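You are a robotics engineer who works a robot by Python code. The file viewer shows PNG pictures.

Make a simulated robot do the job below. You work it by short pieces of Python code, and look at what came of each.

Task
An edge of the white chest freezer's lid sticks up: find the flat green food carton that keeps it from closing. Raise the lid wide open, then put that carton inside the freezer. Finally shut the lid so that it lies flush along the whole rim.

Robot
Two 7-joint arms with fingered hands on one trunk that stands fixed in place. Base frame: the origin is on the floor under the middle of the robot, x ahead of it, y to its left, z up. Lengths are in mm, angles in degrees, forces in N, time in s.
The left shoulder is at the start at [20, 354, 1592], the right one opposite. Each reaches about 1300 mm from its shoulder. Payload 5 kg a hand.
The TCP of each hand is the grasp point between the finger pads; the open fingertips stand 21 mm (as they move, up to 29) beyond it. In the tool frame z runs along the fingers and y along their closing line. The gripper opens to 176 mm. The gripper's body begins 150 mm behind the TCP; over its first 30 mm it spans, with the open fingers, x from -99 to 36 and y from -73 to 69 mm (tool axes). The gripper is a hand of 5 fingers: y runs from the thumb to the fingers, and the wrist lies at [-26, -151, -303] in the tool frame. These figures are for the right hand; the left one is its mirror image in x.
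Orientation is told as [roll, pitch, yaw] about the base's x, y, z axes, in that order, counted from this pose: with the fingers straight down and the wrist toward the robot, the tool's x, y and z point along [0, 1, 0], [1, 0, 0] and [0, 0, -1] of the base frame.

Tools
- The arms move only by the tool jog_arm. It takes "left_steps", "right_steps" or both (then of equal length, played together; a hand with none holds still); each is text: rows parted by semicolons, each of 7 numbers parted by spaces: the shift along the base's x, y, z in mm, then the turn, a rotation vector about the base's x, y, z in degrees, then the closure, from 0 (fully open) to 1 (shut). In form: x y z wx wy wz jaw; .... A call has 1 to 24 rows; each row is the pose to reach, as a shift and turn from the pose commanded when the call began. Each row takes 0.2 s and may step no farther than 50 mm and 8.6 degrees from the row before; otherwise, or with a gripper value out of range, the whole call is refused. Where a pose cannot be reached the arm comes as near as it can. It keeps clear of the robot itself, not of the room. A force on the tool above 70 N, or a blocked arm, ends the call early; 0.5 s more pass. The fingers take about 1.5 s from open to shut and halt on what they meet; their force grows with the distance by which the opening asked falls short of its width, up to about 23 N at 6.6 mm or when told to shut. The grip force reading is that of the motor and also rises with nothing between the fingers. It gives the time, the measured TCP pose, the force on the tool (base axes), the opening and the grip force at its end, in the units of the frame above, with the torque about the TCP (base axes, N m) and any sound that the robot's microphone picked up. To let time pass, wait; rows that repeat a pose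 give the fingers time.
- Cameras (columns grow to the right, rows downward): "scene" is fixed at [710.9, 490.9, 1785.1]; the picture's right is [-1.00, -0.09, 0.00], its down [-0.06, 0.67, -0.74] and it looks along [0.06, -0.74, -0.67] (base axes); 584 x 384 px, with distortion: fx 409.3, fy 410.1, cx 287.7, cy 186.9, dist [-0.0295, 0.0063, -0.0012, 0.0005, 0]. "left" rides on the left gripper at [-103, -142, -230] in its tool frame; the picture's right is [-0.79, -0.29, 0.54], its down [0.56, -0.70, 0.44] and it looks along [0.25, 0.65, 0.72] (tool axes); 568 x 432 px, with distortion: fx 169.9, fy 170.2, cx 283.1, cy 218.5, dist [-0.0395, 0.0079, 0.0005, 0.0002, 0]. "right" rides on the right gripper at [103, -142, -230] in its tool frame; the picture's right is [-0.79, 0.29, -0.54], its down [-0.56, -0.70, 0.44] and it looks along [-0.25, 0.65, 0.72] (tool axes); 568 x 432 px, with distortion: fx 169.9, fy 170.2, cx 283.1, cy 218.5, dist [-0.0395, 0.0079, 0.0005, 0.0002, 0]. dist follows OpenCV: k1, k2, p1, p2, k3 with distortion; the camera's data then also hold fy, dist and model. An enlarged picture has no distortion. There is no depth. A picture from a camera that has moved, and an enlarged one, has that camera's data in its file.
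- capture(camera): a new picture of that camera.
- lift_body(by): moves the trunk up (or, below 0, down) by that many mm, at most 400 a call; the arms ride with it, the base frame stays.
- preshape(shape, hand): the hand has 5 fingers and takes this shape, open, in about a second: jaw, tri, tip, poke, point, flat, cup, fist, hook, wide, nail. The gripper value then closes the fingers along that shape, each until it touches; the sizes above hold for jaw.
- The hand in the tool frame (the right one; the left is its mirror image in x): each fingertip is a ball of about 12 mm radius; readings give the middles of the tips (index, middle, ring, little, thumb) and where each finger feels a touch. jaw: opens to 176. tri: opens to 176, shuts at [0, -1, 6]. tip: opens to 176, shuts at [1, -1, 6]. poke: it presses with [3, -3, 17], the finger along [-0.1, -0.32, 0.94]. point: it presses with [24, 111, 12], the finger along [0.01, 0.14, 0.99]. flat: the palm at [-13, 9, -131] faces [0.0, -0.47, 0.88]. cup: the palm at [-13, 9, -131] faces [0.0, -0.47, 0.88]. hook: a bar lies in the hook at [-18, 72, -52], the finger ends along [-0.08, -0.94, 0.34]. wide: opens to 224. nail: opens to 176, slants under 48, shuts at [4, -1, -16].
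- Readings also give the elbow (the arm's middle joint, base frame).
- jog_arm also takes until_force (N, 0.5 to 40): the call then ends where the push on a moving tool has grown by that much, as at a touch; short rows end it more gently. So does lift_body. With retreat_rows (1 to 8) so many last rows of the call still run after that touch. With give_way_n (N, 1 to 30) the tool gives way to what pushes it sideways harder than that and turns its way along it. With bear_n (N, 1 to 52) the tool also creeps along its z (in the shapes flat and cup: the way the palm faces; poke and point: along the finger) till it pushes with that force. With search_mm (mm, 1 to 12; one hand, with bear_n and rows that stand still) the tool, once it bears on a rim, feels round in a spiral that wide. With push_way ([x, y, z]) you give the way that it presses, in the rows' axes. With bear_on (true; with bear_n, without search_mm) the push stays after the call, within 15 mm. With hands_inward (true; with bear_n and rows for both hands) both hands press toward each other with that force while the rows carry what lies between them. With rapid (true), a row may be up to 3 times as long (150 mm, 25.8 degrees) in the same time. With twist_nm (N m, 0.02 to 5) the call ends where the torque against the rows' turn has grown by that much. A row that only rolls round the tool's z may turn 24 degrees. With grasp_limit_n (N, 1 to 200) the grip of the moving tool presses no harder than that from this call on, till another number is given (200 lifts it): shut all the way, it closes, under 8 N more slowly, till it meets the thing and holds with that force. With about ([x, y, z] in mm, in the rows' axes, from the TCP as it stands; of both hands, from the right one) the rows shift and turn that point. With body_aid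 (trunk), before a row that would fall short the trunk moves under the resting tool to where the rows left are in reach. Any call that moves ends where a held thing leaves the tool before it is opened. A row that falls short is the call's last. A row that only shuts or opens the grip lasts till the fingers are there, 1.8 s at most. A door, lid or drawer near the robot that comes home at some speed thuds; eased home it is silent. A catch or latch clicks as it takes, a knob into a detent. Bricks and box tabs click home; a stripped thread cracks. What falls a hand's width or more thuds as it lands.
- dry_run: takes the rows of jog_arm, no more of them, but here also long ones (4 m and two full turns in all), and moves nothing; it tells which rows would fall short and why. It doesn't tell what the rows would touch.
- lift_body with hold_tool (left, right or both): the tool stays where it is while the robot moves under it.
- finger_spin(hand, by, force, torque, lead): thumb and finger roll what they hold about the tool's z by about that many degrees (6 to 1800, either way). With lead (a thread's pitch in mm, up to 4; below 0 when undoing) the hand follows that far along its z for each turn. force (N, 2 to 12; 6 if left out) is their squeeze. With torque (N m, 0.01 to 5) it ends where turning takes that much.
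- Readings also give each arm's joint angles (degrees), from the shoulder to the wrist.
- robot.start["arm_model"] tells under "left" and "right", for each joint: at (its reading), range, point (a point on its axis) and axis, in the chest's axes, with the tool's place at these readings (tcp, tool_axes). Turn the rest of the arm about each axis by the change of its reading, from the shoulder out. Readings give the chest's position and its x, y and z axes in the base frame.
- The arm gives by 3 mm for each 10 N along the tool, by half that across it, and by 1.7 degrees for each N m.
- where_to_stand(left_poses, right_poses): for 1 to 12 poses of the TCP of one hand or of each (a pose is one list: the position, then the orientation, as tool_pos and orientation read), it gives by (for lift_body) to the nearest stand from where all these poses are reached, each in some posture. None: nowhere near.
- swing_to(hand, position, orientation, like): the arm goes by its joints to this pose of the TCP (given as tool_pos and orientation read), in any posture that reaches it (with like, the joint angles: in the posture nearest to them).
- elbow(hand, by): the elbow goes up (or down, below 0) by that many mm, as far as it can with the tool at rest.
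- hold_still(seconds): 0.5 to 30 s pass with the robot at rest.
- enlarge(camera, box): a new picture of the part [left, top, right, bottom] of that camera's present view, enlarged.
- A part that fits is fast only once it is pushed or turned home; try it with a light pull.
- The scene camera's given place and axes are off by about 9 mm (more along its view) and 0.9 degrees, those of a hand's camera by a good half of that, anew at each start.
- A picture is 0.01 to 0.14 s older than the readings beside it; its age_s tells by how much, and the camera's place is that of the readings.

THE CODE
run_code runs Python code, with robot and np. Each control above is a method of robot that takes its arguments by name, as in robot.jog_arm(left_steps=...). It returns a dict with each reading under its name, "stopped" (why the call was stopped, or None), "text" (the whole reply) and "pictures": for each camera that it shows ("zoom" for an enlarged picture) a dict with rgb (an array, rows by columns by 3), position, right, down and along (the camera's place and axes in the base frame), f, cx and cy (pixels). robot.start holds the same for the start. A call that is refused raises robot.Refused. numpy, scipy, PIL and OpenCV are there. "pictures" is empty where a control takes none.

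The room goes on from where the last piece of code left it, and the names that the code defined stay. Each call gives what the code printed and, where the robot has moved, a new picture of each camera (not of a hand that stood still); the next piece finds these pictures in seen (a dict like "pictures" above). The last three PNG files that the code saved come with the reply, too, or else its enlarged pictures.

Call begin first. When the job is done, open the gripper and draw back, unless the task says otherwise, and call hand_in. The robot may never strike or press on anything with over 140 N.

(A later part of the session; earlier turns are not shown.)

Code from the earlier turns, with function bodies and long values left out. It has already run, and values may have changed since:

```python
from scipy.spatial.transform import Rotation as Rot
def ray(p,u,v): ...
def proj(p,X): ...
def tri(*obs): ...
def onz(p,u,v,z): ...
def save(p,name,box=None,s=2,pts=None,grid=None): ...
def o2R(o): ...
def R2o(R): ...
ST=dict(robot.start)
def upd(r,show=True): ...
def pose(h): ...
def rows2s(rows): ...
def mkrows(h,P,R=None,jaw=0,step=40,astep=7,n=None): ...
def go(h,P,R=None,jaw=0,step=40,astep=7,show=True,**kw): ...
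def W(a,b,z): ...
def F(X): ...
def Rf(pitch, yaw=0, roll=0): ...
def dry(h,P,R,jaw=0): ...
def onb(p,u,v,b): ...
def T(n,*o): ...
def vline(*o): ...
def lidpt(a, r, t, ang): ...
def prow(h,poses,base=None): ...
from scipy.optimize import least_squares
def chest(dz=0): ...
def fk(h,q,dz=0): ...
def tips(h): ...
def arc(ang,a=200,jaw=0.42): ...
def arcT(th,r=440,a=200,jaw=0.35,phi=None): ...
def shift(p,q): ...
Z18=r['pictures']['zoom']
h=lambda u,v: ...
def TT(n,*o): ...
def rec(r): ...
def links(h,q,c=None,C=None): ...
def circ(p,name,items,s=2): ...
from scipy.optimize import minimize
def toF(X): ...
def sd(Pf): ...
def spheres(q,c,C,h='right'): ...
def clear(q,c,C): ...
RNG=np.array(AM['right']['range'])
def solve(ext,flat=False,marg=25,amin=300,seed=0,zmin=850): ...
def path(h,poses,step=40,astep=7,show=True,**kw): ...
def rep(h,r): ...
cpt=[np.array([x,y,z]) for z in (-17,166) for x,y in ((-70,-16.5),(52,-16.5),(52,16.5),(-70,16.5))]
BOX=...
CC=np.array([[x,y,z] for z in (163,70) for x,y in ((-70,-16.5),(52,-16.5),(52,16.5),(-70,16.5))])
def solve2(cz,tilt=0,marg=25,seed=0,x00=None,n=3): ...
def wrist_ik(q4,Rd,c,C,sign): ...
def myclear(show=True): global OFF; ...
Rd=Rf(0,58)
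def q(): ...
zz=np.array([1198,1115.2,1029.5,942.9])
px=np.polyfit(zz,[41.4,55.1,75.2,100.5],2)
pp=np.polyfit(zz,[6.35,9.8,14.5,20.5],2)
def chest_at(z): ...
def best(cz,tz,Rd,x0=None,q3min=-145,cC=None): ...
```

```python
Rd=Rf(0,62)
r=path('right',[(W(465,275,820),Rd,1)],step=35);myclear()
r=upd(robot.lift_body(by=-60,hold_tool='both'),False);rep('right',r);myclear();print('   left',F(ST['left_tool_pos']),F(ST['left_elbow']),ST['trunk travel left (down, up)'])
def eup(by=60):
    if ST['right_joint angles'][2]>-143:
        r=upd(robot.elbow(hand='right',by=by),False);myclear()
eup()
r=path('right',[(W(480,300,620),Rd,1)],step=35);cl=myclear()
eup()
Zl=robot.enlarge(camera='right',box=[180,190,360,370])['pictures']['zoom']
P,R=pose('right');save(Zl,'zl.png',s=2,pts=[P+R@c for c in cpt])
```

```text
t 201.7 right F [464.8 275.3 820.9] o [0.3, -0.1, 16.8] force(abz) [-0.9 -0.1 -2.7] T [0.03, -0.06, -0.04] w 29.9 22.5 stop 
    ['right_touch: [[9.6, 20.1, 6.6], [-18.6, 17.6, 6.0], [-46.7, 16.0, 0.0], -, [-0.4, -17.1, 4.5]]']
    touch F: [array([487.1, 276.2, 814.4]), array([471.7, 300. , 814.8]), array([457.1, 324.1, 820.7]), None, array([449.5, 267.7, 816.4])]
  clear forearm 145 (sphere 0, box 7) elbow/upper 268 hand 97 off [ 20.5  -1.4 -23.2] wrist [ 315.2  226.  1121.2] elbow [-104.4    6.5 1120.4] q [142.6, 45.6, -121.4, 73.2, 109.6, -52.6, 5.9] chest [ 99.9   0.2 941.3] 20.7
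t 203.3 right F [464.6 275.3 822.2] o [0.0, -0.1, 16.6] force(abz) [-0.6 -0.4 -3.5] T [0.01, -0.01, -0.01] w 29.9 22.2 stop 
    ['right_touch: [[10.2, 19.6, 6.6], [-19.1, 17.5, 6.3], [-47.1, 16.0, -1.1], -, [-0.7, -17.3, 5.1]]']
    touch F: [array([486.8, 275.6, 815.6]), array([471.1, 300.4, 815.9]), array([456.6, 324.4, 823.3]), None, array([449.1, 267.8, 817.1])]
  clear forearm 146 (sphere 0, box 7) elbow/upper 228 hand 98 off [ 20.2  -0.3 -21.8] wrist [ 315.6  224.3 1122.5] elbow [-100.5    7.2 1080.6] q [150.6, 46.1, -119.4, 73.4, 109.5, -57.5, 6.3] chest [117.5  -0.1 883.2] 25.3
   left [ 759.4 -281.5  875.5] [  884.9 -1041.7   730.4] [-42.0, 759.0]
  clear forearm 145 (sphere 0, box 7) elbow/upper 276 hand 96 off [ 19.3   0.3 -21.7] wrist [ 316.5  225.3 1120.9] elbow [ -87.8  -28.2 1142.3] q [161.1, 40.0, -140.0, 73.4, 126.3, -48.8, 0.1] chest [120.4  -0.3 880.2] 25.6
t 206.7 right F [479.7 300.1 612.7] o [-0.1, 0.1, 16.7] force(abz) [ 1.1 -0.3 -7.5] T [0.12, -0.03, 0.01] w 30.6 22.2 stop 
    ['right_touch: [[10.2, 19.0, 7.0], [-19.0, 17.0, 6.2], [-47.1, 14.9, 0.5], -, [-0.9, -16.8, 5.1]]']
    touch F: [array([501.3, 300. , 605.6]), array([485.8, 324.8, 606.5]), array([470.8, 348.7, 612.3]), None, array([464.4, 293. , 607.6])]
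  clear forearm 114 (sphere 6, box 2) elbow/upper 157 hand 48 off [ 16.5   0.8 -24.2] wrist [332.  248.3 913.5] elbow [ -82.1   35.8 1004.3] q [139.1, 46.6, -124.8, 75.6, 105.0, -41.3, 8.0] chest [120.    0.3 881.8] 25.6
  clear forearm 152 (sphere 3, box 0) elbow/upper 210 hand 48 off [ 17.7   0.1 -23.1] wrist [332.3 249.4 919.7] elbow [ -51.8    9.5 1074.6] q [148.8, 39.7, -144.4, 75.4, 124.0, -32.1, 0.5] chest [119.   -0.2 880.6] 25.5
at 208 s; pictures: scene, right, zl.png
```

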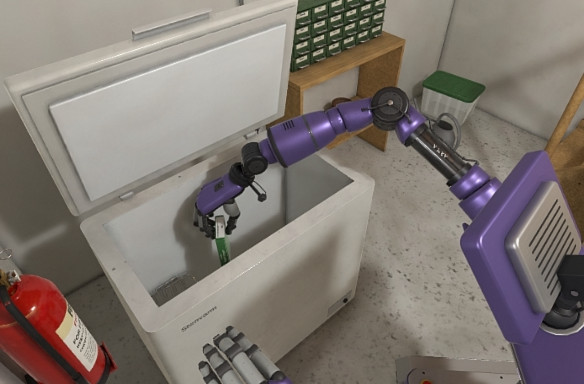

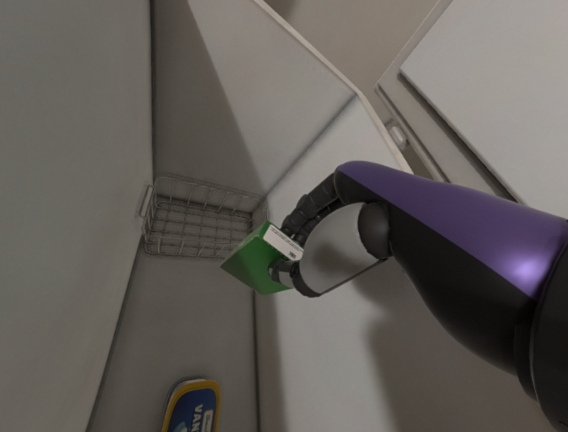

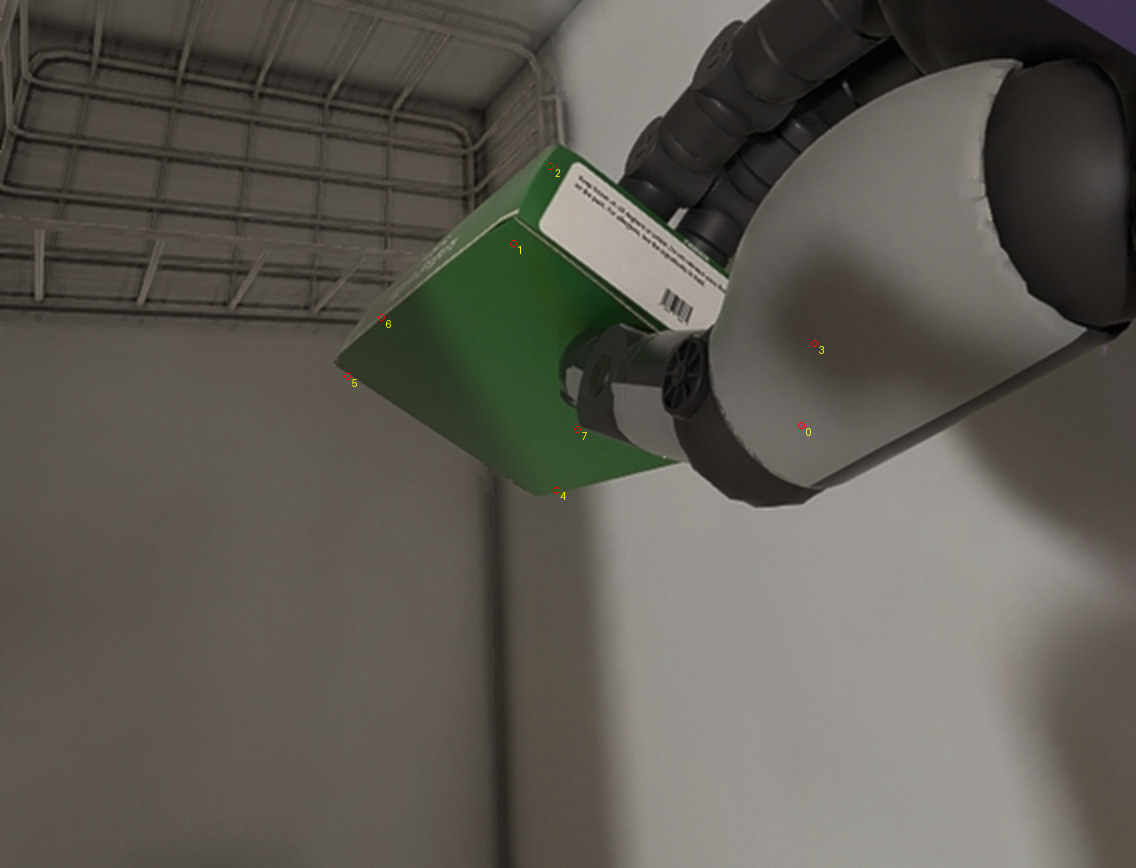

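```python
def toolcam(Z):
    d=dict(Z);d['position']=np.array([103,-142,-230.])
    al=np.array([-0.25,0.65,0.72]);ri=np.array([-0.79,0.29,-0.54])
    M=R.T@np.array([Z['right'],Z['down'],Z['along']]).T
    M0=np.array([[-0.79,0.29,-0.54],[-0.56,-0.70,0.44],[-0.25,0.65,0.72]]).T
    P0,R0_=np.array(robot.start['right_tool_pos']),o2R(robot.start['right_orientation']);s=robot.start['pictures']['right']
    M1=R0_.T@np.array([s['right'],s['down'],s['along']]).T
    d['right'],d['down'],d['along']=M1.T;return d
TC=toolcam(Zl)
def fitc(obs,edge,dcam=np.zeros(3),prior=None):
    cam=dict(TC);Rc=Rot.from_rotvec(dcam,degrees=True).as_matrix()
    for k in('right','down','along'): cam[k]=Rc@TC[k]
    def res(x):
        Rr=Rot.from_rotvec(x[3:],degrees=True).as_matrix();X=[x[:3]+Rr@c for c in cpt]
        out=[]
        for i,(u,v) in obs.items(): out+=list(proj(cam,X[i])-h(u,v))
        a,b=proj(cam,X[4]),proj(cam,X[0]);n=np.array([-(b-a)[1],(b-a)[0]]);n/=np.linalg.norm(n)
        out.append(n@(np.array(h(*edge))-a))
        out+=[x[1]*0.5,x[5]*0.5,x[0]*0.1,x[2]*0.1]
        return np.array(out)
    s=least_squares(res,np.zeros(6));return s.x,np.abs(s.fun).max()
h=lambda u,v:(u/2-.25,v/2-.25)
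A=({2:(562,152),1:(520,222),5:(350,370),4:(557,494)},(687,464))
B=({2:(558,143),1:(517,211),5:(335,361),4:(540,497)},(680,462))
print(fitc(*A),fitc(*B))
# camera correction from fingertips and picture A
for dc in ([0.5,0,0],[-0.5,0,0],[0,0.5,0],[0,-0.5,0]): print(dc,fitc(*A,dcam=np.array(dc)),fitc(*B,dcam=np.array(dc)))
Zm=robot.enlarge(camera='scene',box=[180,170,280,280])['pictures']['zoom']
save(Zm,'zm.png',s=2,pts=[P+R@c for c in cpt])
```

```text
(array([ 1.6,  0.6, -9.5,  0.3, -0.2,  2.8]), np.float64(1.3919192527623405)) (array([ 4.9,  0.7, -9.4,  1.2,  1.3,  4.3]), np.float64(2.1306456535578255))
[0.5, 0, 0] (array([ 1.3, -0.7, -7.2,  0.9, -0.2,  2.9]), np.float64(1.429880654468887)) (array([ 4.6, -0.6, -7.2,  1.8,  1.2,  4.3]), np.float64(2.1720840353368542))
[-0.5, 0, 0] (array([  1.9,   1.9, -11.7,  -0.3,  -0.1,   2.7]), np.float64(1.4210294018306229)) (array([  5.1,   2. , -11.7,   0.5,   1.3,   4.2]), np.float64(2.0882911038255862))
[0, 0.5, 0] (array([ 3.5,  0.6, -8.6,  0.3,  0.3,  2.8]), np.float64(1.3899817671639731)) (array([ 6.8,  0.7, -8.6,  1.2,  1.8,  4.3]), np.float64(2.126898974314288))
[0, -0.5, 0] (array([ -0.3,   0.6, -10.3,   0.3,  -0.7,   2.8]), np.float64(1.3937956604782427)) (array([  2.9,   0.7, -10.3,   1.1,   0.8,   4.3]), np.float64(2.134322670101329))
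at 208 s; pictures: zm.png
```

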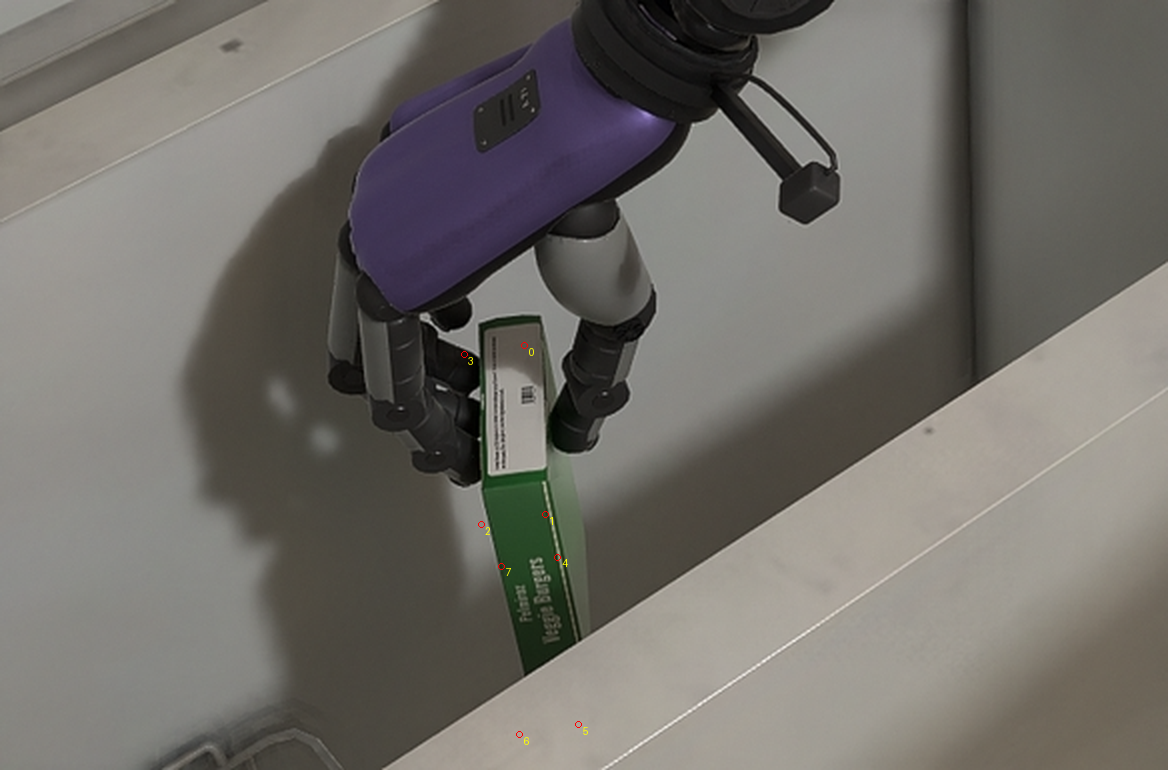

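```python
def cl1():
    cl=myclear(False);print('   z %.0f tcp'%ST['right_tool_pos'][2],F(ST['right_tool_pos']),'front %.0f right %.0f hand %.0f'%(cl[:16,0].min(),cl[:16,2].min(),cl[16:].min()),'q',ST['right_joint angles'],'F',ST['right_wrist_force'],'chest z',ST['chest position'][2]);return cl[:16].min()
def step(z,a=485,b=303,jaw=1,**kw):
    r=upd(robot.jog_arm(right_steps=rows2s(prow('right',[(W(a,b,z),Rd,jaw)])),**kw),False)
    if r['stopped']: print('STOP',r['stopped'])
    return r
def eup(by=25):
    if ST['right_joint angles'][2]>-143.5:
        upd(robot.elbow(hand='right',by=by),False);cl1()
for z in (585,550,515,480,450,420,400):
    r=step(z);m=cl1();eup()
    if r['stopped'] or m<35: break
Zm=robot.enlarge(camera='scene',box=[220,110,420,260])['pictures']['zoom']
Zn=robot.enlarge(camera='left',box=[380,60,540,200])['pictures']['zoom']
c,C=chest();P,R,S,rr=spheres(ST['right_joint angles'],c,C)
circ(Zm,'zm.png',list(zip(S[:16],rr[:16]))+[(W(a,55,787),2) for a in (48,100,150,200,250,300)])
circ(Zn,'zn.png',list(zip(S[:16],rr[:16]))+[(W(a,55,787),2) for a in (48,100,150,200,250,300)])
```

```text
z 590 tcp [484.1 303.9 589.9] front 132 right 133 hand 45 q [143.5, 41.1, -139.6, 74.5, 118.0, -32.0, 3.0] F [-0.4, 0.1, -0.1] chest z 885.3
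   z 582 tcp [484.5 302.7 582.4] front 133 right 146 hand 46 q [147.8, 37.7, -147.9, 74.9, 128.3, -28.4, -2.0] F [-1.0, 0.6, -5.1] chest z 877.0
   z 549 tcp [484.1 302.7 548.7] front 111 right 118 hand 46 q [144.4, 39.4, -144.5, 75.2, 121.7, -27.8, 1.8] F [0.2, 0.7, -7.2] chest z 876.1
   z 517 tcp [484.  302.4 517. ] front 93 right 88 hand 46 q [140.5, 41.0, -140.8, 75.0, 116.8, -27.1, 3.9] F [1.2, -1.5, -10.3] chest z 875.9
   z 522 tcp [486.4 302.7 522.4] front 97 right 107 hand 46 q [143.9, 38.2, -147.5, 75.0, 126.3, -23.9, -1.2] F [-0.4, -0.2, -0.4] chest z 871.7
   z 481 tcp [485.5 303.4 481.1] front 74 right 73 hand 45 q [140.1, 39.6, -143.2, 74.6, 117.8, -24.1, 4.5] F [-0.3, -0.1, 5.6] chest z 867.1
   z 483 tcp [488.6 301.7 482.6] front 77 right 89 hand 47 q [141.9, 37.2, -148.2, 74.6, 124.8, -21.4, 0.8] F [0.4, -0.1, -1.1] chest z 868.6
   z 448 tcp [481.9 305.1 448.5] front 63 right 57 hand 43 q [137.4, 39.6, -143.0, 73.4, 119.2, -22.6, 2.0] F [-0.5, 1.5, 2.6] chest z 867.6
   z 444 tcp [480.6 303.  444.4] front 64 right 68 hand 45 q [138.6, 37.6, -147.5, 73.6, 125.2, -20.3, -1.1] F [-3.2, 0.4, -6.9] chest z 869.0
   z 416 tcp [484.  302.3 415.7] front 52 right 52 hand 46 q [136.2, 38.0, -145.4, 73.1, 121.5, -19.3, 1.2] F [-0.7, 1.0, -6.6] chest z 864.3
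   z 405 tcp [486.2 302.6 405.2] front 46 right 47 hand 46 q [134.2, 38.1, -144.2, 72.4, 118.6, -18.8, 2.9] F [0.0, -0.6, -4.1] chest z 866.7
at 217 s; pictures: scene, right, zm.png, zn.png
```

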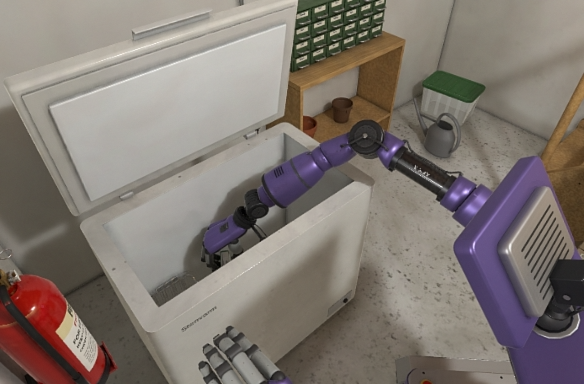

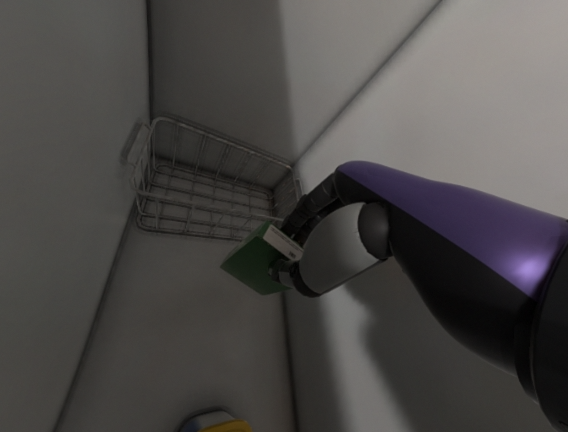

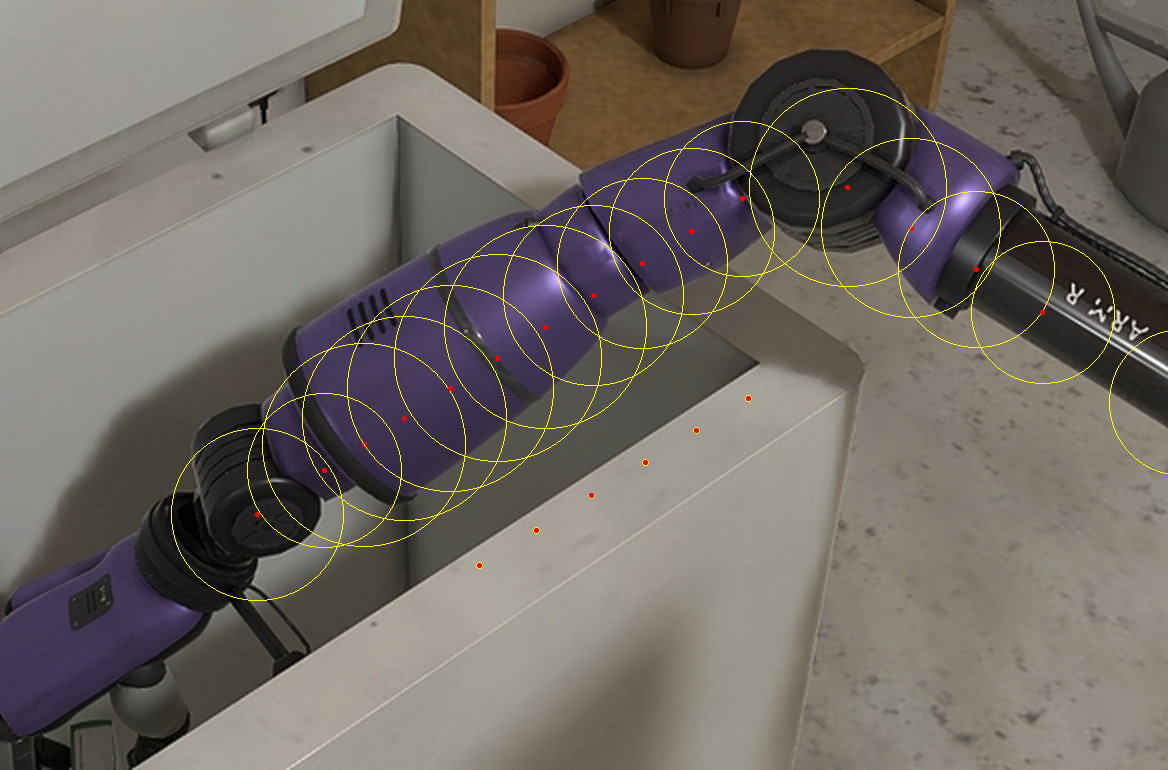

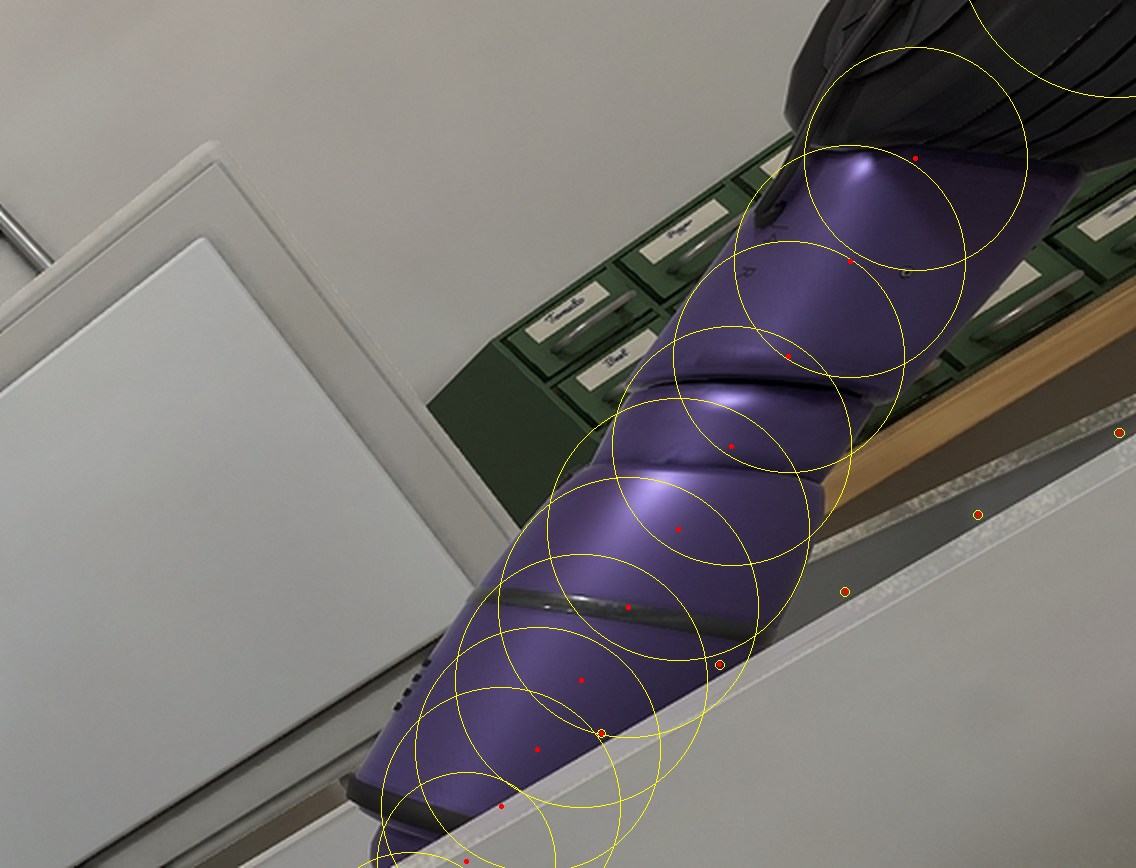

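```python
r=upd(robot.hold_still(seconds=1.5),False);myclear()
for tz in (380,350,325,305,290):
    for yaw in (62,70):
        best(0,tz,Rf(0,yaw),cC=chest(),q3min=-146)
Zo=robot.enlarge(camera='right',box=[110,100,330,330])['pictures']['zoom']
g=np.clip((Zo['rgb']/255.)**0.6*300,0,255).astype(np.uint8);Zo2=dict(Zo);Zo2['rgb']=g
save(Zo2,'zo.png',s=2)
print(F(Zo['position']))
```

```text
clear forearm 45 (sphere 6, box 0) elbow/upper 101 hand 46 off [ 13.3   1.  -25. ] wrist [338.5 251.3 703.8] elbow [ -6.1  39.5 958.4] q [134.3, 38.1, -144.3, 72.5, 118.5, -18.7, 3.1] chest [125.   -0.3 866.5] 26.8
chest 866 tz 380 clear 43 True q [ 132.6   36.7 -146.    70.   126.4  -17.7   -3.4] TCP [483.3 307.7 380. ] wrist [337.9 260.1 682.6] elbow [  9.2  39.5 944.6] front/right 43.0 43.0
chest 866 tz 380 clear 50 True q [ 130.3   34.2 -146.    63.   150.7  -21.8  -32.5] TCP [500.9 313.  380. ] wrist [350.3 286.1 682.6] elbow [ 32.   37.  931.2] front/right 50.0 50.0
chest 866 tz 350 clear 36 True q [ 129.6   35.2 -146.    67.6  129.1  -16.1   -5.6] TCP [490.7 307.7 350. ] wrist [345.3 260.1 652.6] elbow [ 25.   39.5 925.2] front/right 36.0 36.0
chest 866 tz 350 clear 39 True q [ 128.1   33.9 -146.    62.8  152.1  -19.8  -34. ] TCP [499.8 307.3 350. ] wrist [349.2 280.4 652.6] elbow [ 36.7  38.1 915.4] front/right 39.0 39.0
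chest 866 tz 325 clear 28 True q [ 127.3   34.5 -146.    66.1  131.1  -14.8   -7.7] TCP [490.7 307.7 325. ] wrist [345.3 260.1 627.6] elbow [ 32.5  39.8 909.2] front/right 28.0 28.0
chest 866 tz 325 clear 29 True q [ 125.4   32.8 -146.    59.8  156.9  -19.6  -38.7] TCP [500.8 313.  325. ] wrist [350.2 286.1 627.6] elbow [ 47.3  37.4 895.8] front/right 29.0 29.0
chest 866 tz 305 clear 21 True q [ 125.4   33.7 -146.    64.5  133.6  -13.8  -10. ] TCP [492.4 307.7 305. ] wrist [347.  260.1 607.6] elbow [ 40.2  39.3 895.6] front/right 21.0 21.0
chest 866 tz 305 clear 22 True q [ 124.6   33.1 -146.    62.1  155.   -16.9  -37. ] TCP [499.4 297.4 305. ] wrist [348.8 270.5 607.6] elbow [ 45.7  38.3 890.4] front/right 22.0 22.0
chest 866 tz 290 clear 16 True q [ 124.3   33.4 -146.    64.6  132.5  -12.7   -8.9] TCP [492.3 302.2 290. ] wrist [346.9 254.6 592.6] elbow [ 42.9  39.2 887.7] front/right 16.0 16.0
chest 866 tz 290 clear 16 True q [ 124.3   33.4 -146.    64.6  151.7  -14.5  -33.9] TCP [497.5 281.5 290. ] wrist [346.9 254.6 592.6] elbow [ 42.9  39.2 887.7] front/right 16.0 16.0
[409.6 143.1 634.1]
at 218 s; pictures: scene, zo.png
```

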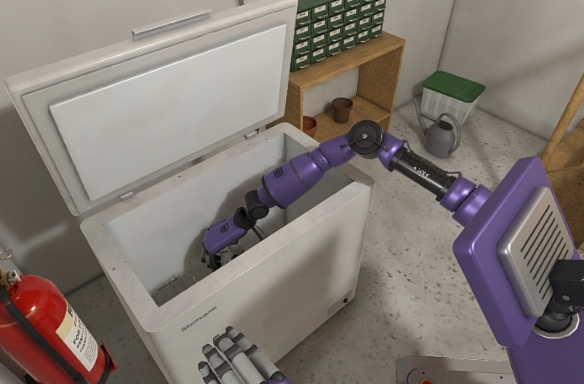

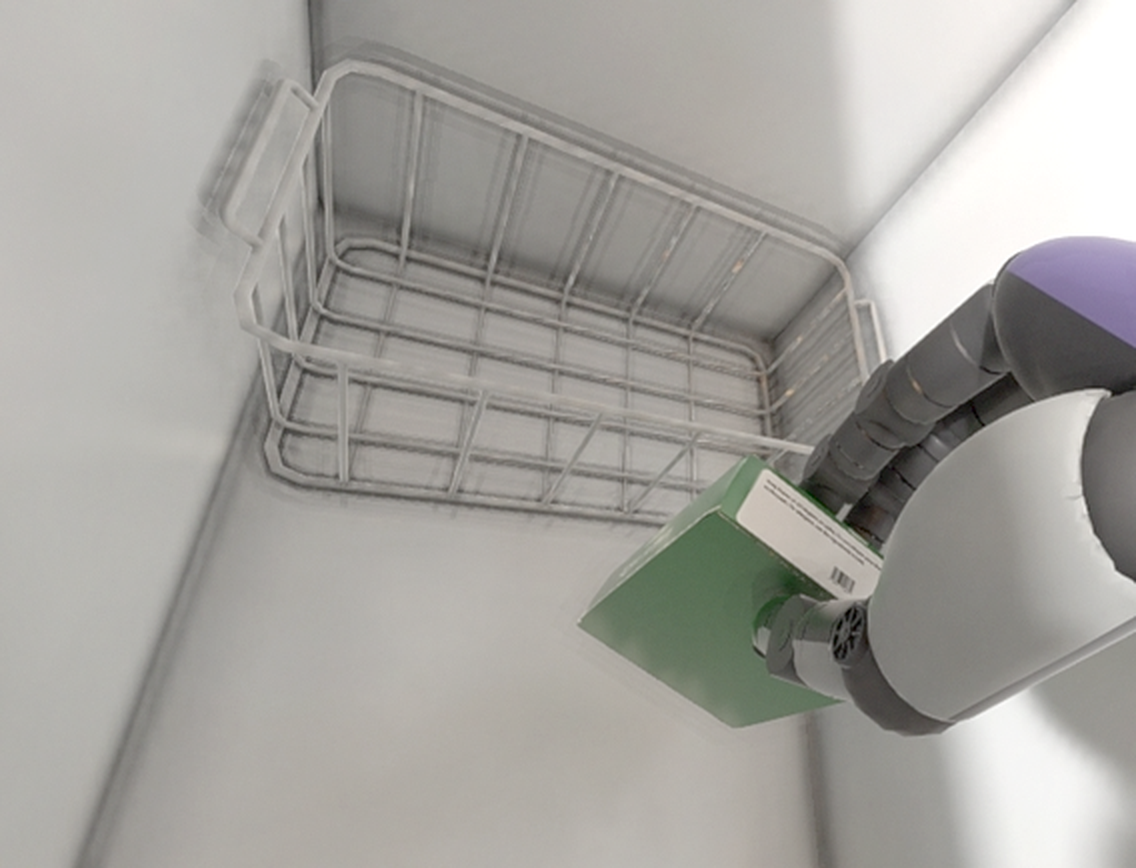

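```python
TT('w1',(Zo,345,482),(Zl,40,300))
TT('w2',(Zo,453,492),(Zl,141,303))
TT('w3',(Zo,545,502),(Zl,232,306))
TT('corner',(Zo,772,340),(Zl,484,110))
for (u,v) in ((150,665),(90,850),(240,420)): print(F(onb(Zo,*h(u,v),57)))
for (u,v) in ((815,780),(820,860),(772,340)): print(F(onb(Zo,*h(u,v),457)))
TT('w1b',(Zo,345,482),(Z18,385,351));TT('w2b',(Zo,453,492),(Z18,443,327))
print(onz(Zo,*h(345,367),270),F(onz(Zo,*h(345,367),270)))
TT('top1',(Zo,343,367),(Zl,40,229));TT('top2',(Zo,484,392),(Zl,160,241))
```

```text
w1 [597.7 110.1 198.8] [0.7 0.7]
w2 [599.4 168.6 197.3] [0.9 0.9]
w3 [603.8 229.  186.7] [1.2 1.2]
corner [823.4 445.8 185.8] [0.9 0.9]
[486.1  57.  223. ]
[413.7  57.  214.2]
[619.8  57.  218.2]
[398.9 457.  159.6]
[343.8 457.  154.6]
[840.3 457.  168.1]
w1b [602.  118.5 199.9] [10.2 10.2]
w2b [610.6 179.2 174.9] [10.3 10.3]
[1022.6 -240.   270. ] [635.4 102.2 270. ]
top1 [599.1 108.8 328.4] [0.8 0.8]
top2 [595.1 167.1 336.1] [0.7 0.7]
at 218 s; pictures: none, as the robot has not moved
```

```python
BOX[5]=((594,55,0),(830,460,340));BLO=np.array([b[0] for b in BOX],float);BHI=np.array([b[1] for b in BOX],float)
def fz():
    r=upd(robot.hold_still(seconds=0.8),False);return r['right_wrist_force'][2]
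for z in (390,375,362,352,343,335,327,320,313):
    r=step(z,a=484,b=304,until_force=4);m=cl1();f=fz();print('   fz',f)
    if f>-1.5 or m<20: break
    eup(12)
rep('right',ST|{'text':''})
```

```text
z 389 tcp [482.8 304.7 388.9] front 41 right 26 hand 43 q [130.8, 39.6, -140.3, 71.6, 113.6, -19.3, 5.5] F [-0.8, -1.0, -5.1] chest z 870.1
   fz -3.6
   z 392 tcp [483.3 305.6 392.4] front 44 right 32 hand 42 q [130.2, 39.0, -140.8, 70.8, 116.3, -19.1, 3.4] F [-0.9, 0.1, -3.1] chest z 873.2
   z 378 tcp [483.9 304.1 377.5] front 39 right 23 hand 44 q [129.3, 39.3, -139.5, 70.6, 113.8, -19.2, 4.4] F [0.3, 0.1, -2.5] chest z 870.0
   fz -3.3
   z 374 tcp [483.4 301.8 374.5] front 38 right 26 hand 47 q [129.8, 38.6, -141.1, 70.6, 116.1, -18.4, 3.2] F [-0.1, 0.4, -3.7] chest z 868.3
   z 359 tcp [483.1 306.3 358.8] front 37 right 13 hand 42 q [126.8, 38.9, -138.8, 69.2, 113.5, -18.4, 4.4] F [-0.1, -0.9, -5.2] chest z 873.5
   fz -3.2
t 225.7 right F [484.6 306.1 363.2] o [0.0, -0.1, 16.5] force(abz) [ 0.1  0.5 -3.2] T [0.02, -0.03, 0.0] w 30.5 22.2 stop 
    touch F: [array([506. , 306.5, 355.7]), array([491.3, 330.4, 356.3]), array([476.1, 354.6, 363.3]), None, array([468.8, 298.7, 358.6])]
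at 226 s; pictures: scene, right
```

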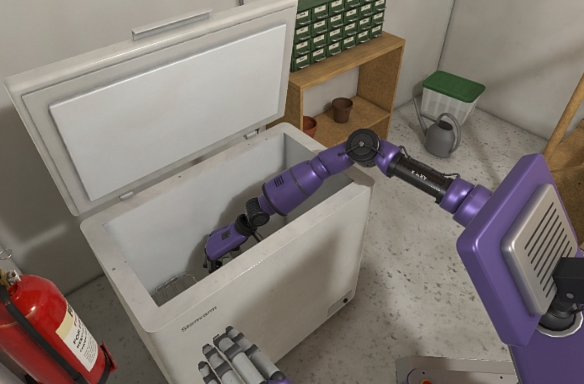

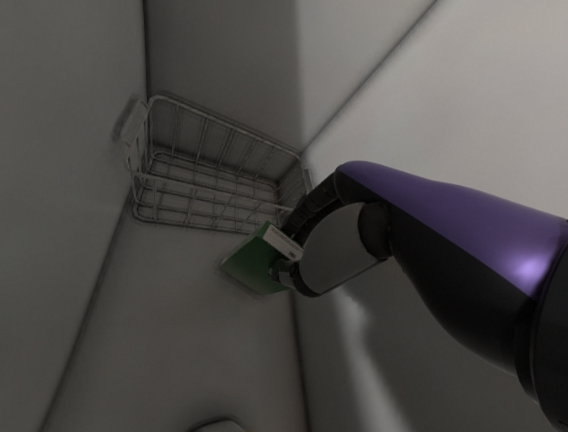

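```python
r=upd(robot.elbow(hand='right',by=35),False);cl1();print(fz());cl1()
Zo=robot.enlarge(camera='right',box=[190,210,330,330])['pictures']['zoom']
def bright(Z):
    d=dict(Z);x=Z['rgb']/255.;d['rgb']=np.clip((x/np.percentile(x,90))**0.7*220,0,255).astype(np.uint8);return d
save(bright(Zo),'zo.png',s=2)
```

```text
z 362 tcp [485.1 304.9 362. ] front 34 right 41 hand 44 q [129.9, 35.4, -147.3, 69.2, 127.6, -14.1, -3.7] F [0.0, -0.1, -3.0] chest z 874.9
-3.8
   z 361 tcp [484.4 306.3 361.3] front 36 right 42 hand 42 q [129.9, 35.3, -147.5, 69.2, 127.5, -14.2, -3.6] F [0.5, -0.2, -3.8] chest z 874.9
at 228 s; pictures: scene, zo.png
```

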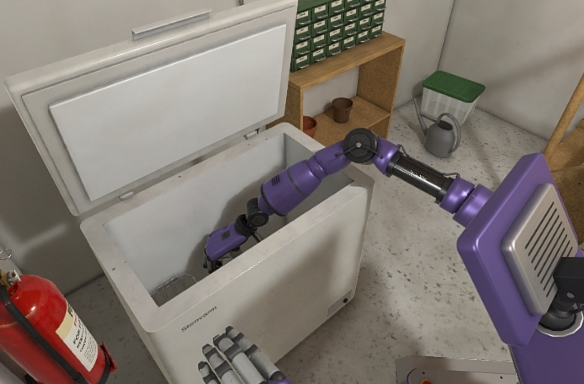

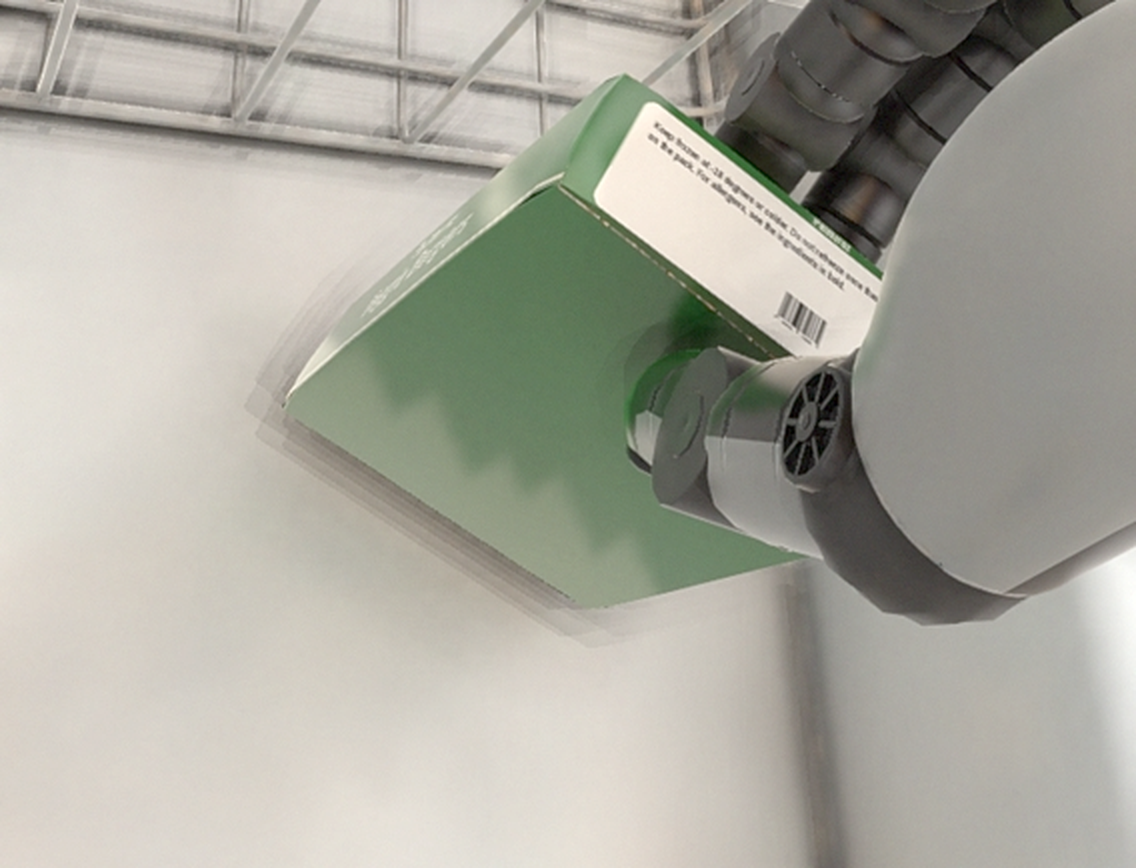

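```python
for z in (351,342,334,327,320):
    r=step(z,a=486,b=305,until_force=4);m=cl1();f=fz();print('   fz',f)
    if f>-1.5 or m<14: break
    if ST['right_joint angles'][2]>-145.5:
        upd(robot.elbow(hand='right',by=25),False);cl1()
        f=fz()
        if f>-1.5: print('   fz',f);break
Zo=robot.enlarge(camera='right',box=[190,210,330,330])['pictures']['zoom']
save(bright(Zo),'zo.png',s=2)
```

```text
z 351 tcp [486.1 304.8 351.4] front 33 right 36 hand 43 q [128.7, 35.2, -146.7, 68.4, 127.3, -14.1, -3.7] F [0.4, 1.7, -4.1] chest z 875.0
   fz -3.5
   z 343 tcp [484.4 305.6 342.7] front 32 right 16 hand 43 q [126.0, 37.0, -141.9, 67.4, 122.4, -15.9, -2.7] F [0.5, -0.8, -2.6] chest z 874.4
   fz -3.8
   z 341 tcp [485.4 304.6 341.2] front 33 right 35 hand 42 q [127.5, 34.4, -147.9, 67.2, 135.8, -13.1, -11.6] F [-0.2, 1.5, -3.1] chest z 878.4
STOP stopped in row 1 (right hand): the force on the tool changed by as much as was asked; the commanded pose now lies on the row's line, as far along as the tool got
   z 340 tcp [485.5 304.7 340.1] front 30 right 37 hand 41 q [127.5, 34.1, -148.4, 67.0, 135.3, -12.8, -10.5] F [0.1, -1.0, -1.1] chest z 878.7
   fz -2.1
STOP stopped in row 1 (right hand): the force on the tool changed by as much as was asked; the commanded pose now lies on the row's line, as far along as the tool got
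   z 340 tcp [485.2 305.2 340.3] front 31 right 37 hand 42 q [127.5, 34.1, -148.4, 67.1, 135.0, -12.7, -10.1] F [-0.1, 0.2, -0.7] chest z 877.6
   fz 0.3
at 236 s; pictures: scene, right, zo.png
```

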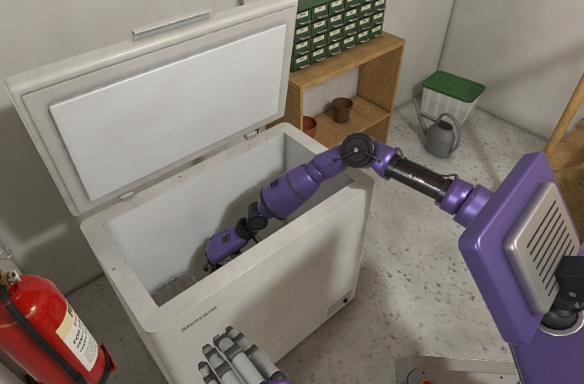

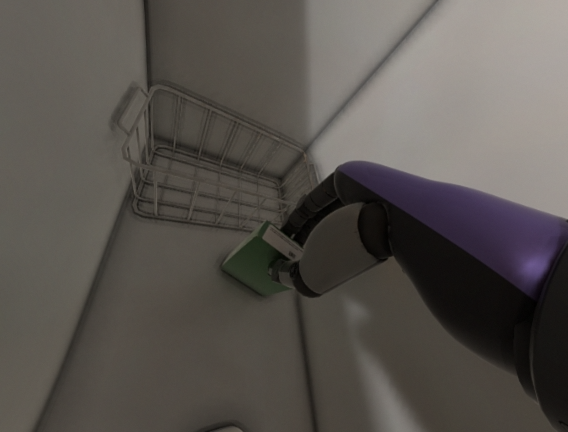

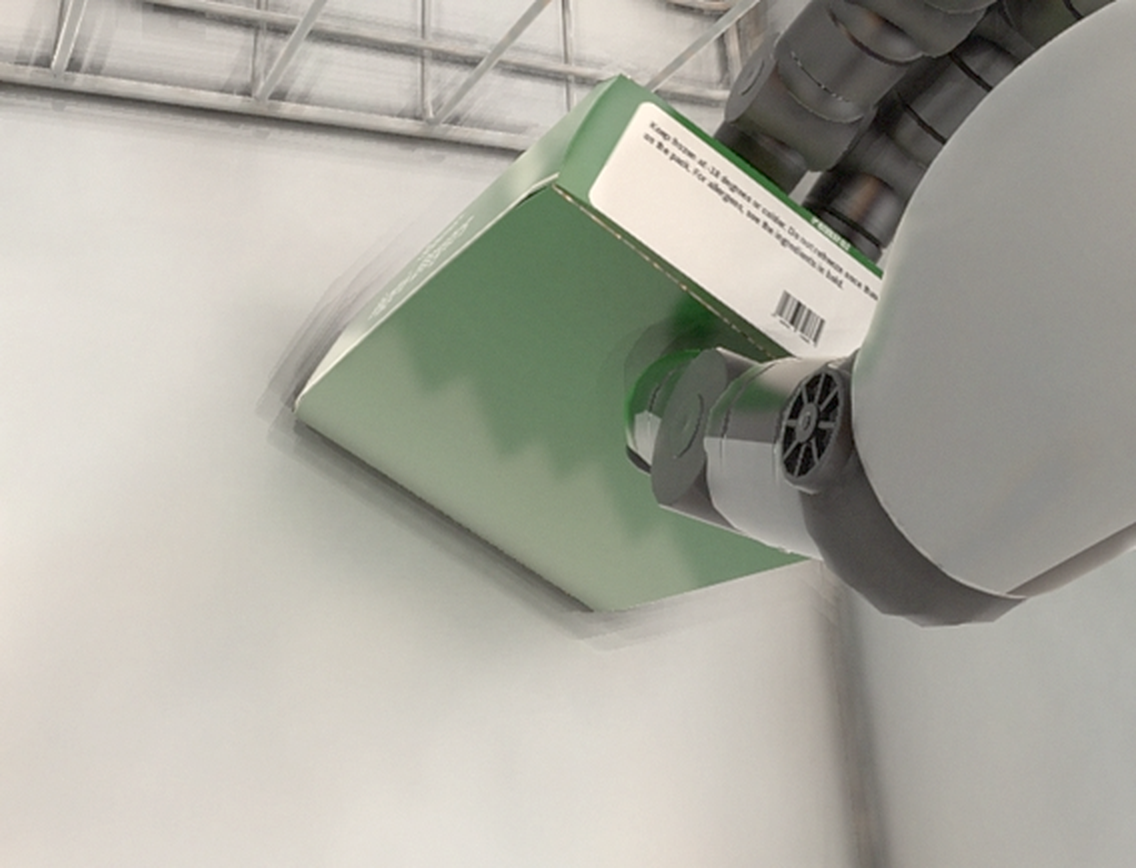

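```python
r=upd(robot.jog_arm(right_steps='; '.join('0 0 0 0 0 0 %.2f'%j for j in (0.84,0.82,0.80,0.78,0.75,0.7,0.62,0.55))),False);rep('right',r);cl1()
r=upd(robot.hold_still(seconds=1.5),False);rep('right',r)
Zo=robot.enlarge(camera='right',box=[190,210,330,330])['pictures']['zoom']
save(bright(Zo),'zo.png',s=2)
```

```text
t 240.4 right F [485.5 304.5 340.1] o [0.3, 0.0, 16.6] force(abz) [-0.4 -0.7 -0.4] T [0.01, -0.01, -0.04] w 78.5 0.1 stop 
   z 340 tcp [485.5 304.5 340.1] front 31 right 37 hand 41 q [127.3, 34.1, -148.1, 66.9, 135.0, -13.0, -10.2] F [-0.8, 0.2, -0.4] chest z 877.6
t 241.9 right F [485.5 304.5 340.2] o [0.3, 0.0, 16.6] force(abz) [-0.3  0.6 -1.2] T [-0.01, 0.01, 0.01] w 78.5 0.0 stop
at 242 s; pictures: scene, right, zo.png
```

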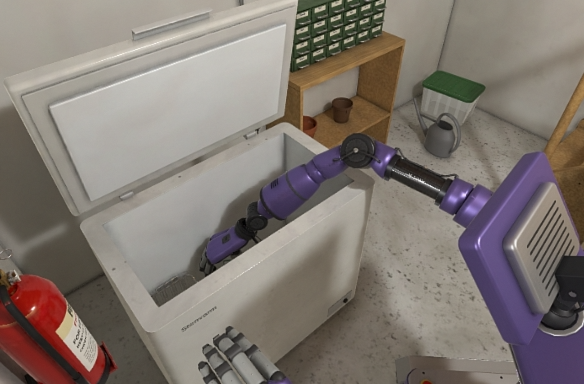

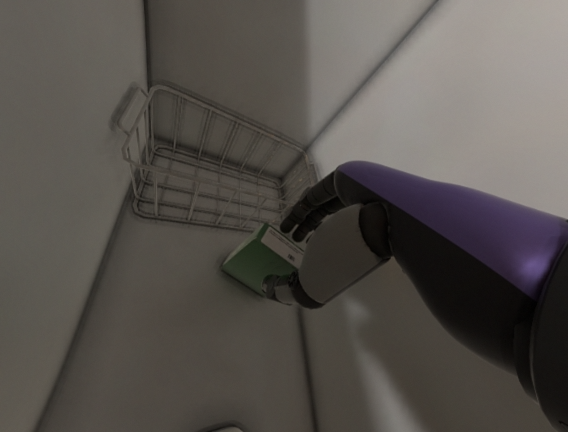

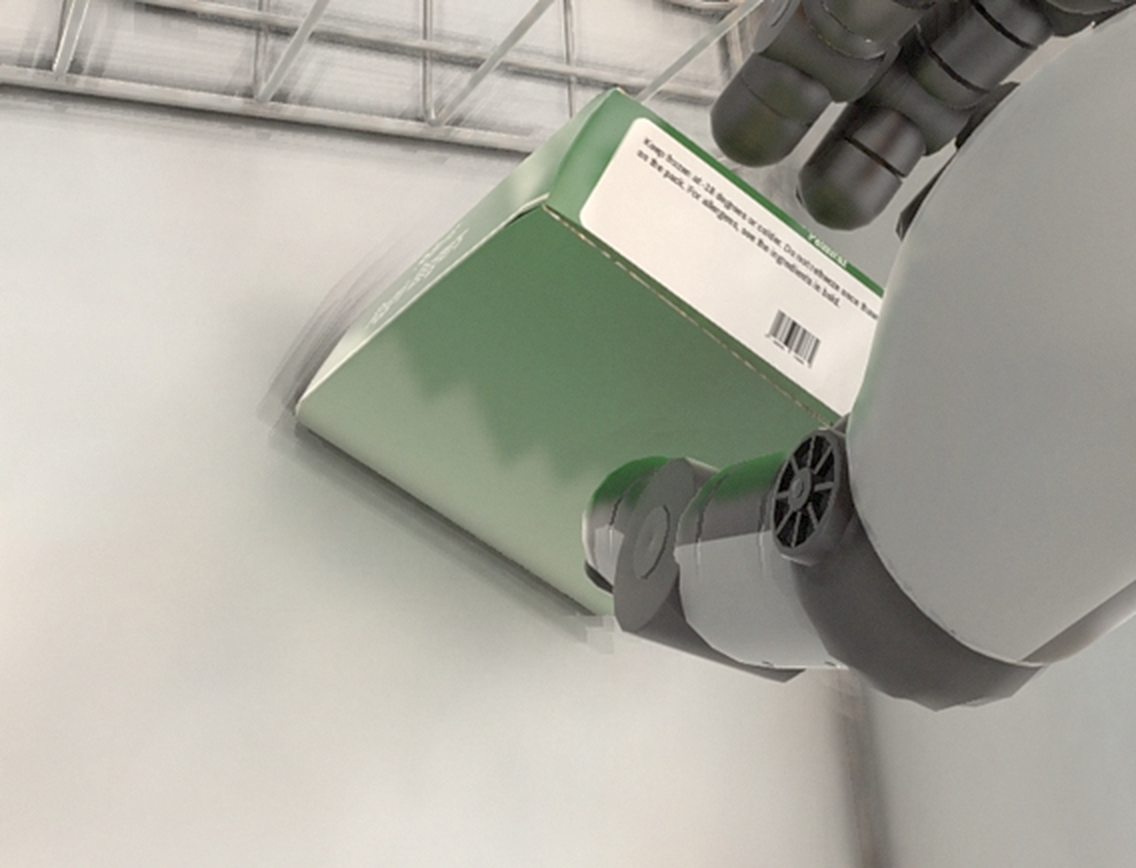

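```python
for z in (362,390,425,465,510,555,600,645):
    r=step(z,a=485,b=304,jaw=0.55);m=cl1()
    if r['stopped'] or m<14: break
    if ST['right_joint angles'][2]>-143 and m<90:
        upd(robot.elbow(hand='right',by=25),False);cl1()
Zo=robot.enlarge(camera='right',box=[110,150,330,432])['pictures']['zoom']
save(bright(Zo),'zo.png',s=2)
```

```text
z 374 tcp [500.7 300.5 373.9] front 33 right 58 hand 48 q [130.6, 33.7, -149.3, 69.3, 132.7, -12.4, -6.6] F [0.3, 0.4, 1.2] chest z 878.1
   z 378 tcp [466.7 308.6 378.5] front 42 right 42 hand 40 q [131.4, 36.5, -148.0, 70.1, 127.9, -16.1, -4.8] F [-0.1, -0.4, -0.3] chest z 877.6
Traceback (most recent call last):
  File "code60", line 3, in <module>
    r=step(z,a=485,b=304,jaw=0.55);m=cl1()
  File "code53", line 5, in step
    r=upd(robot.jog_arm(right_steps=rows2s(prow('right',[(W(a,b,z),Rd,jaw)])),**kw),False)
          ~~~~~~~~~~~~~^^^^^^^^^^^^^^^^^^^^^^^^^^^^^^^^^^^^^^^^^^^^^^^^^^^^^^^^^^^^
Refused: row 1 steps farther than a row can; nothing moved
at 243 s; pictures: scene, right
```

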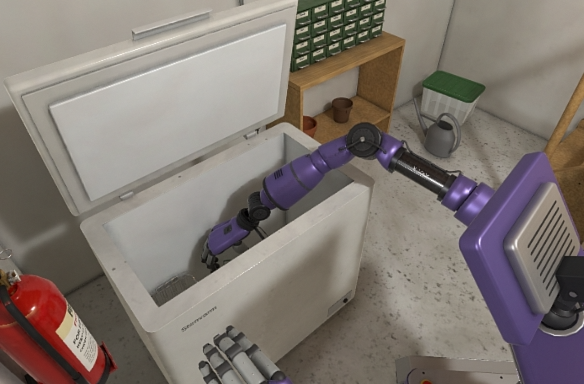

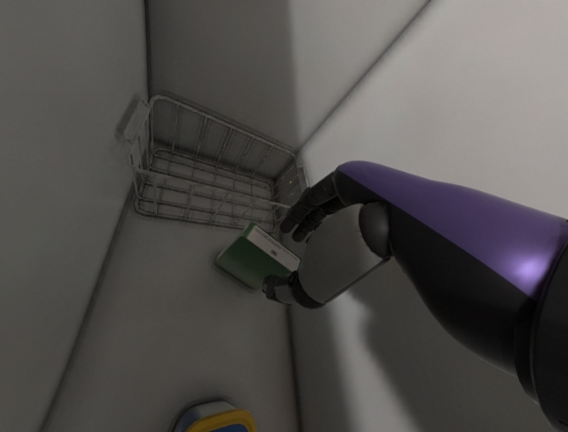

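```python
r=upd(robot.hold_still(seconds=0.6),False);cl1()
def up(ds,jaw=0.55):
    r=upd(robot.jog_arm(right_steps='; '.join('0 0 %.1f 0 0 0 %.2f'%(d,jaw) for d in ds)),False)
    if r['stopped']: print(r['stopped'])
    upd(robot.hold_still(seconds=0.6),False);return cl1()
for ds in ((12,35),(20,55),(30,75,110)):
    m=up(ds)
    if ST['right_joint angles'][2]>-143:
        upd(robot.elbow(hand='right',by=30),False);cl1()
    if m<20: break
Zo=robot.enlarge(camera='right',box=[110,150,330,432])['pictures']['zoom']
save(bright(Zo),'zo.png',s=2)
```

```text
z 376 tcp [469.  306.9 376.4] front 41 right 43 hand 41 q [131.4, 36.2, -147.9, 69.8, 128.0, -16.6, -4.6] F [-0.2, 0.0, -1.1] chest z 877.0
   z 414 tcp [469.7 307.2 413.7] front 53 right 47 hand 41 q [133.2, 38.6, -144.1, 71.5, 120.5, -20.5, 0.4] F [0.3, -0.9, 0.1] chest z 876.1
   z 468 tcp [469.7 309.5 468. ] front 71 right 51 hand 39 q [135.2, 42.7, -136.4, 73.5, 111.2, -28.1, 5.2] F [0.5, -0.3, -0.9] chest z 873.2
   z 474 tcp [471.1 309.  474.3] front 77 right 71 hand 39 q [138.8, 39.6, -144.4, 73.5, 121.1, -24.0, 0.5] F [0.3, -0.6, 3.1] chest z 872.8
   z 577 tcp [472.2 307.1 576.7] front 114 right 94 hand 41 q [139.1, 46.1, -126.8, 74.6, 106.5, -40.2, 6.4] F [0.5, 0.2, -2.4] chest z 871.1
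   z 578 tcp [471.6 307.8 577.7] front 124 right 113 hand 40 q [143.4, 43.3, -135.9, 74.5, 114.5, -35.7, 3.7] F [0.5, 0.0, 0.7] chest z 871.9
at 250 s; pictures: scene, right, zo.png
```

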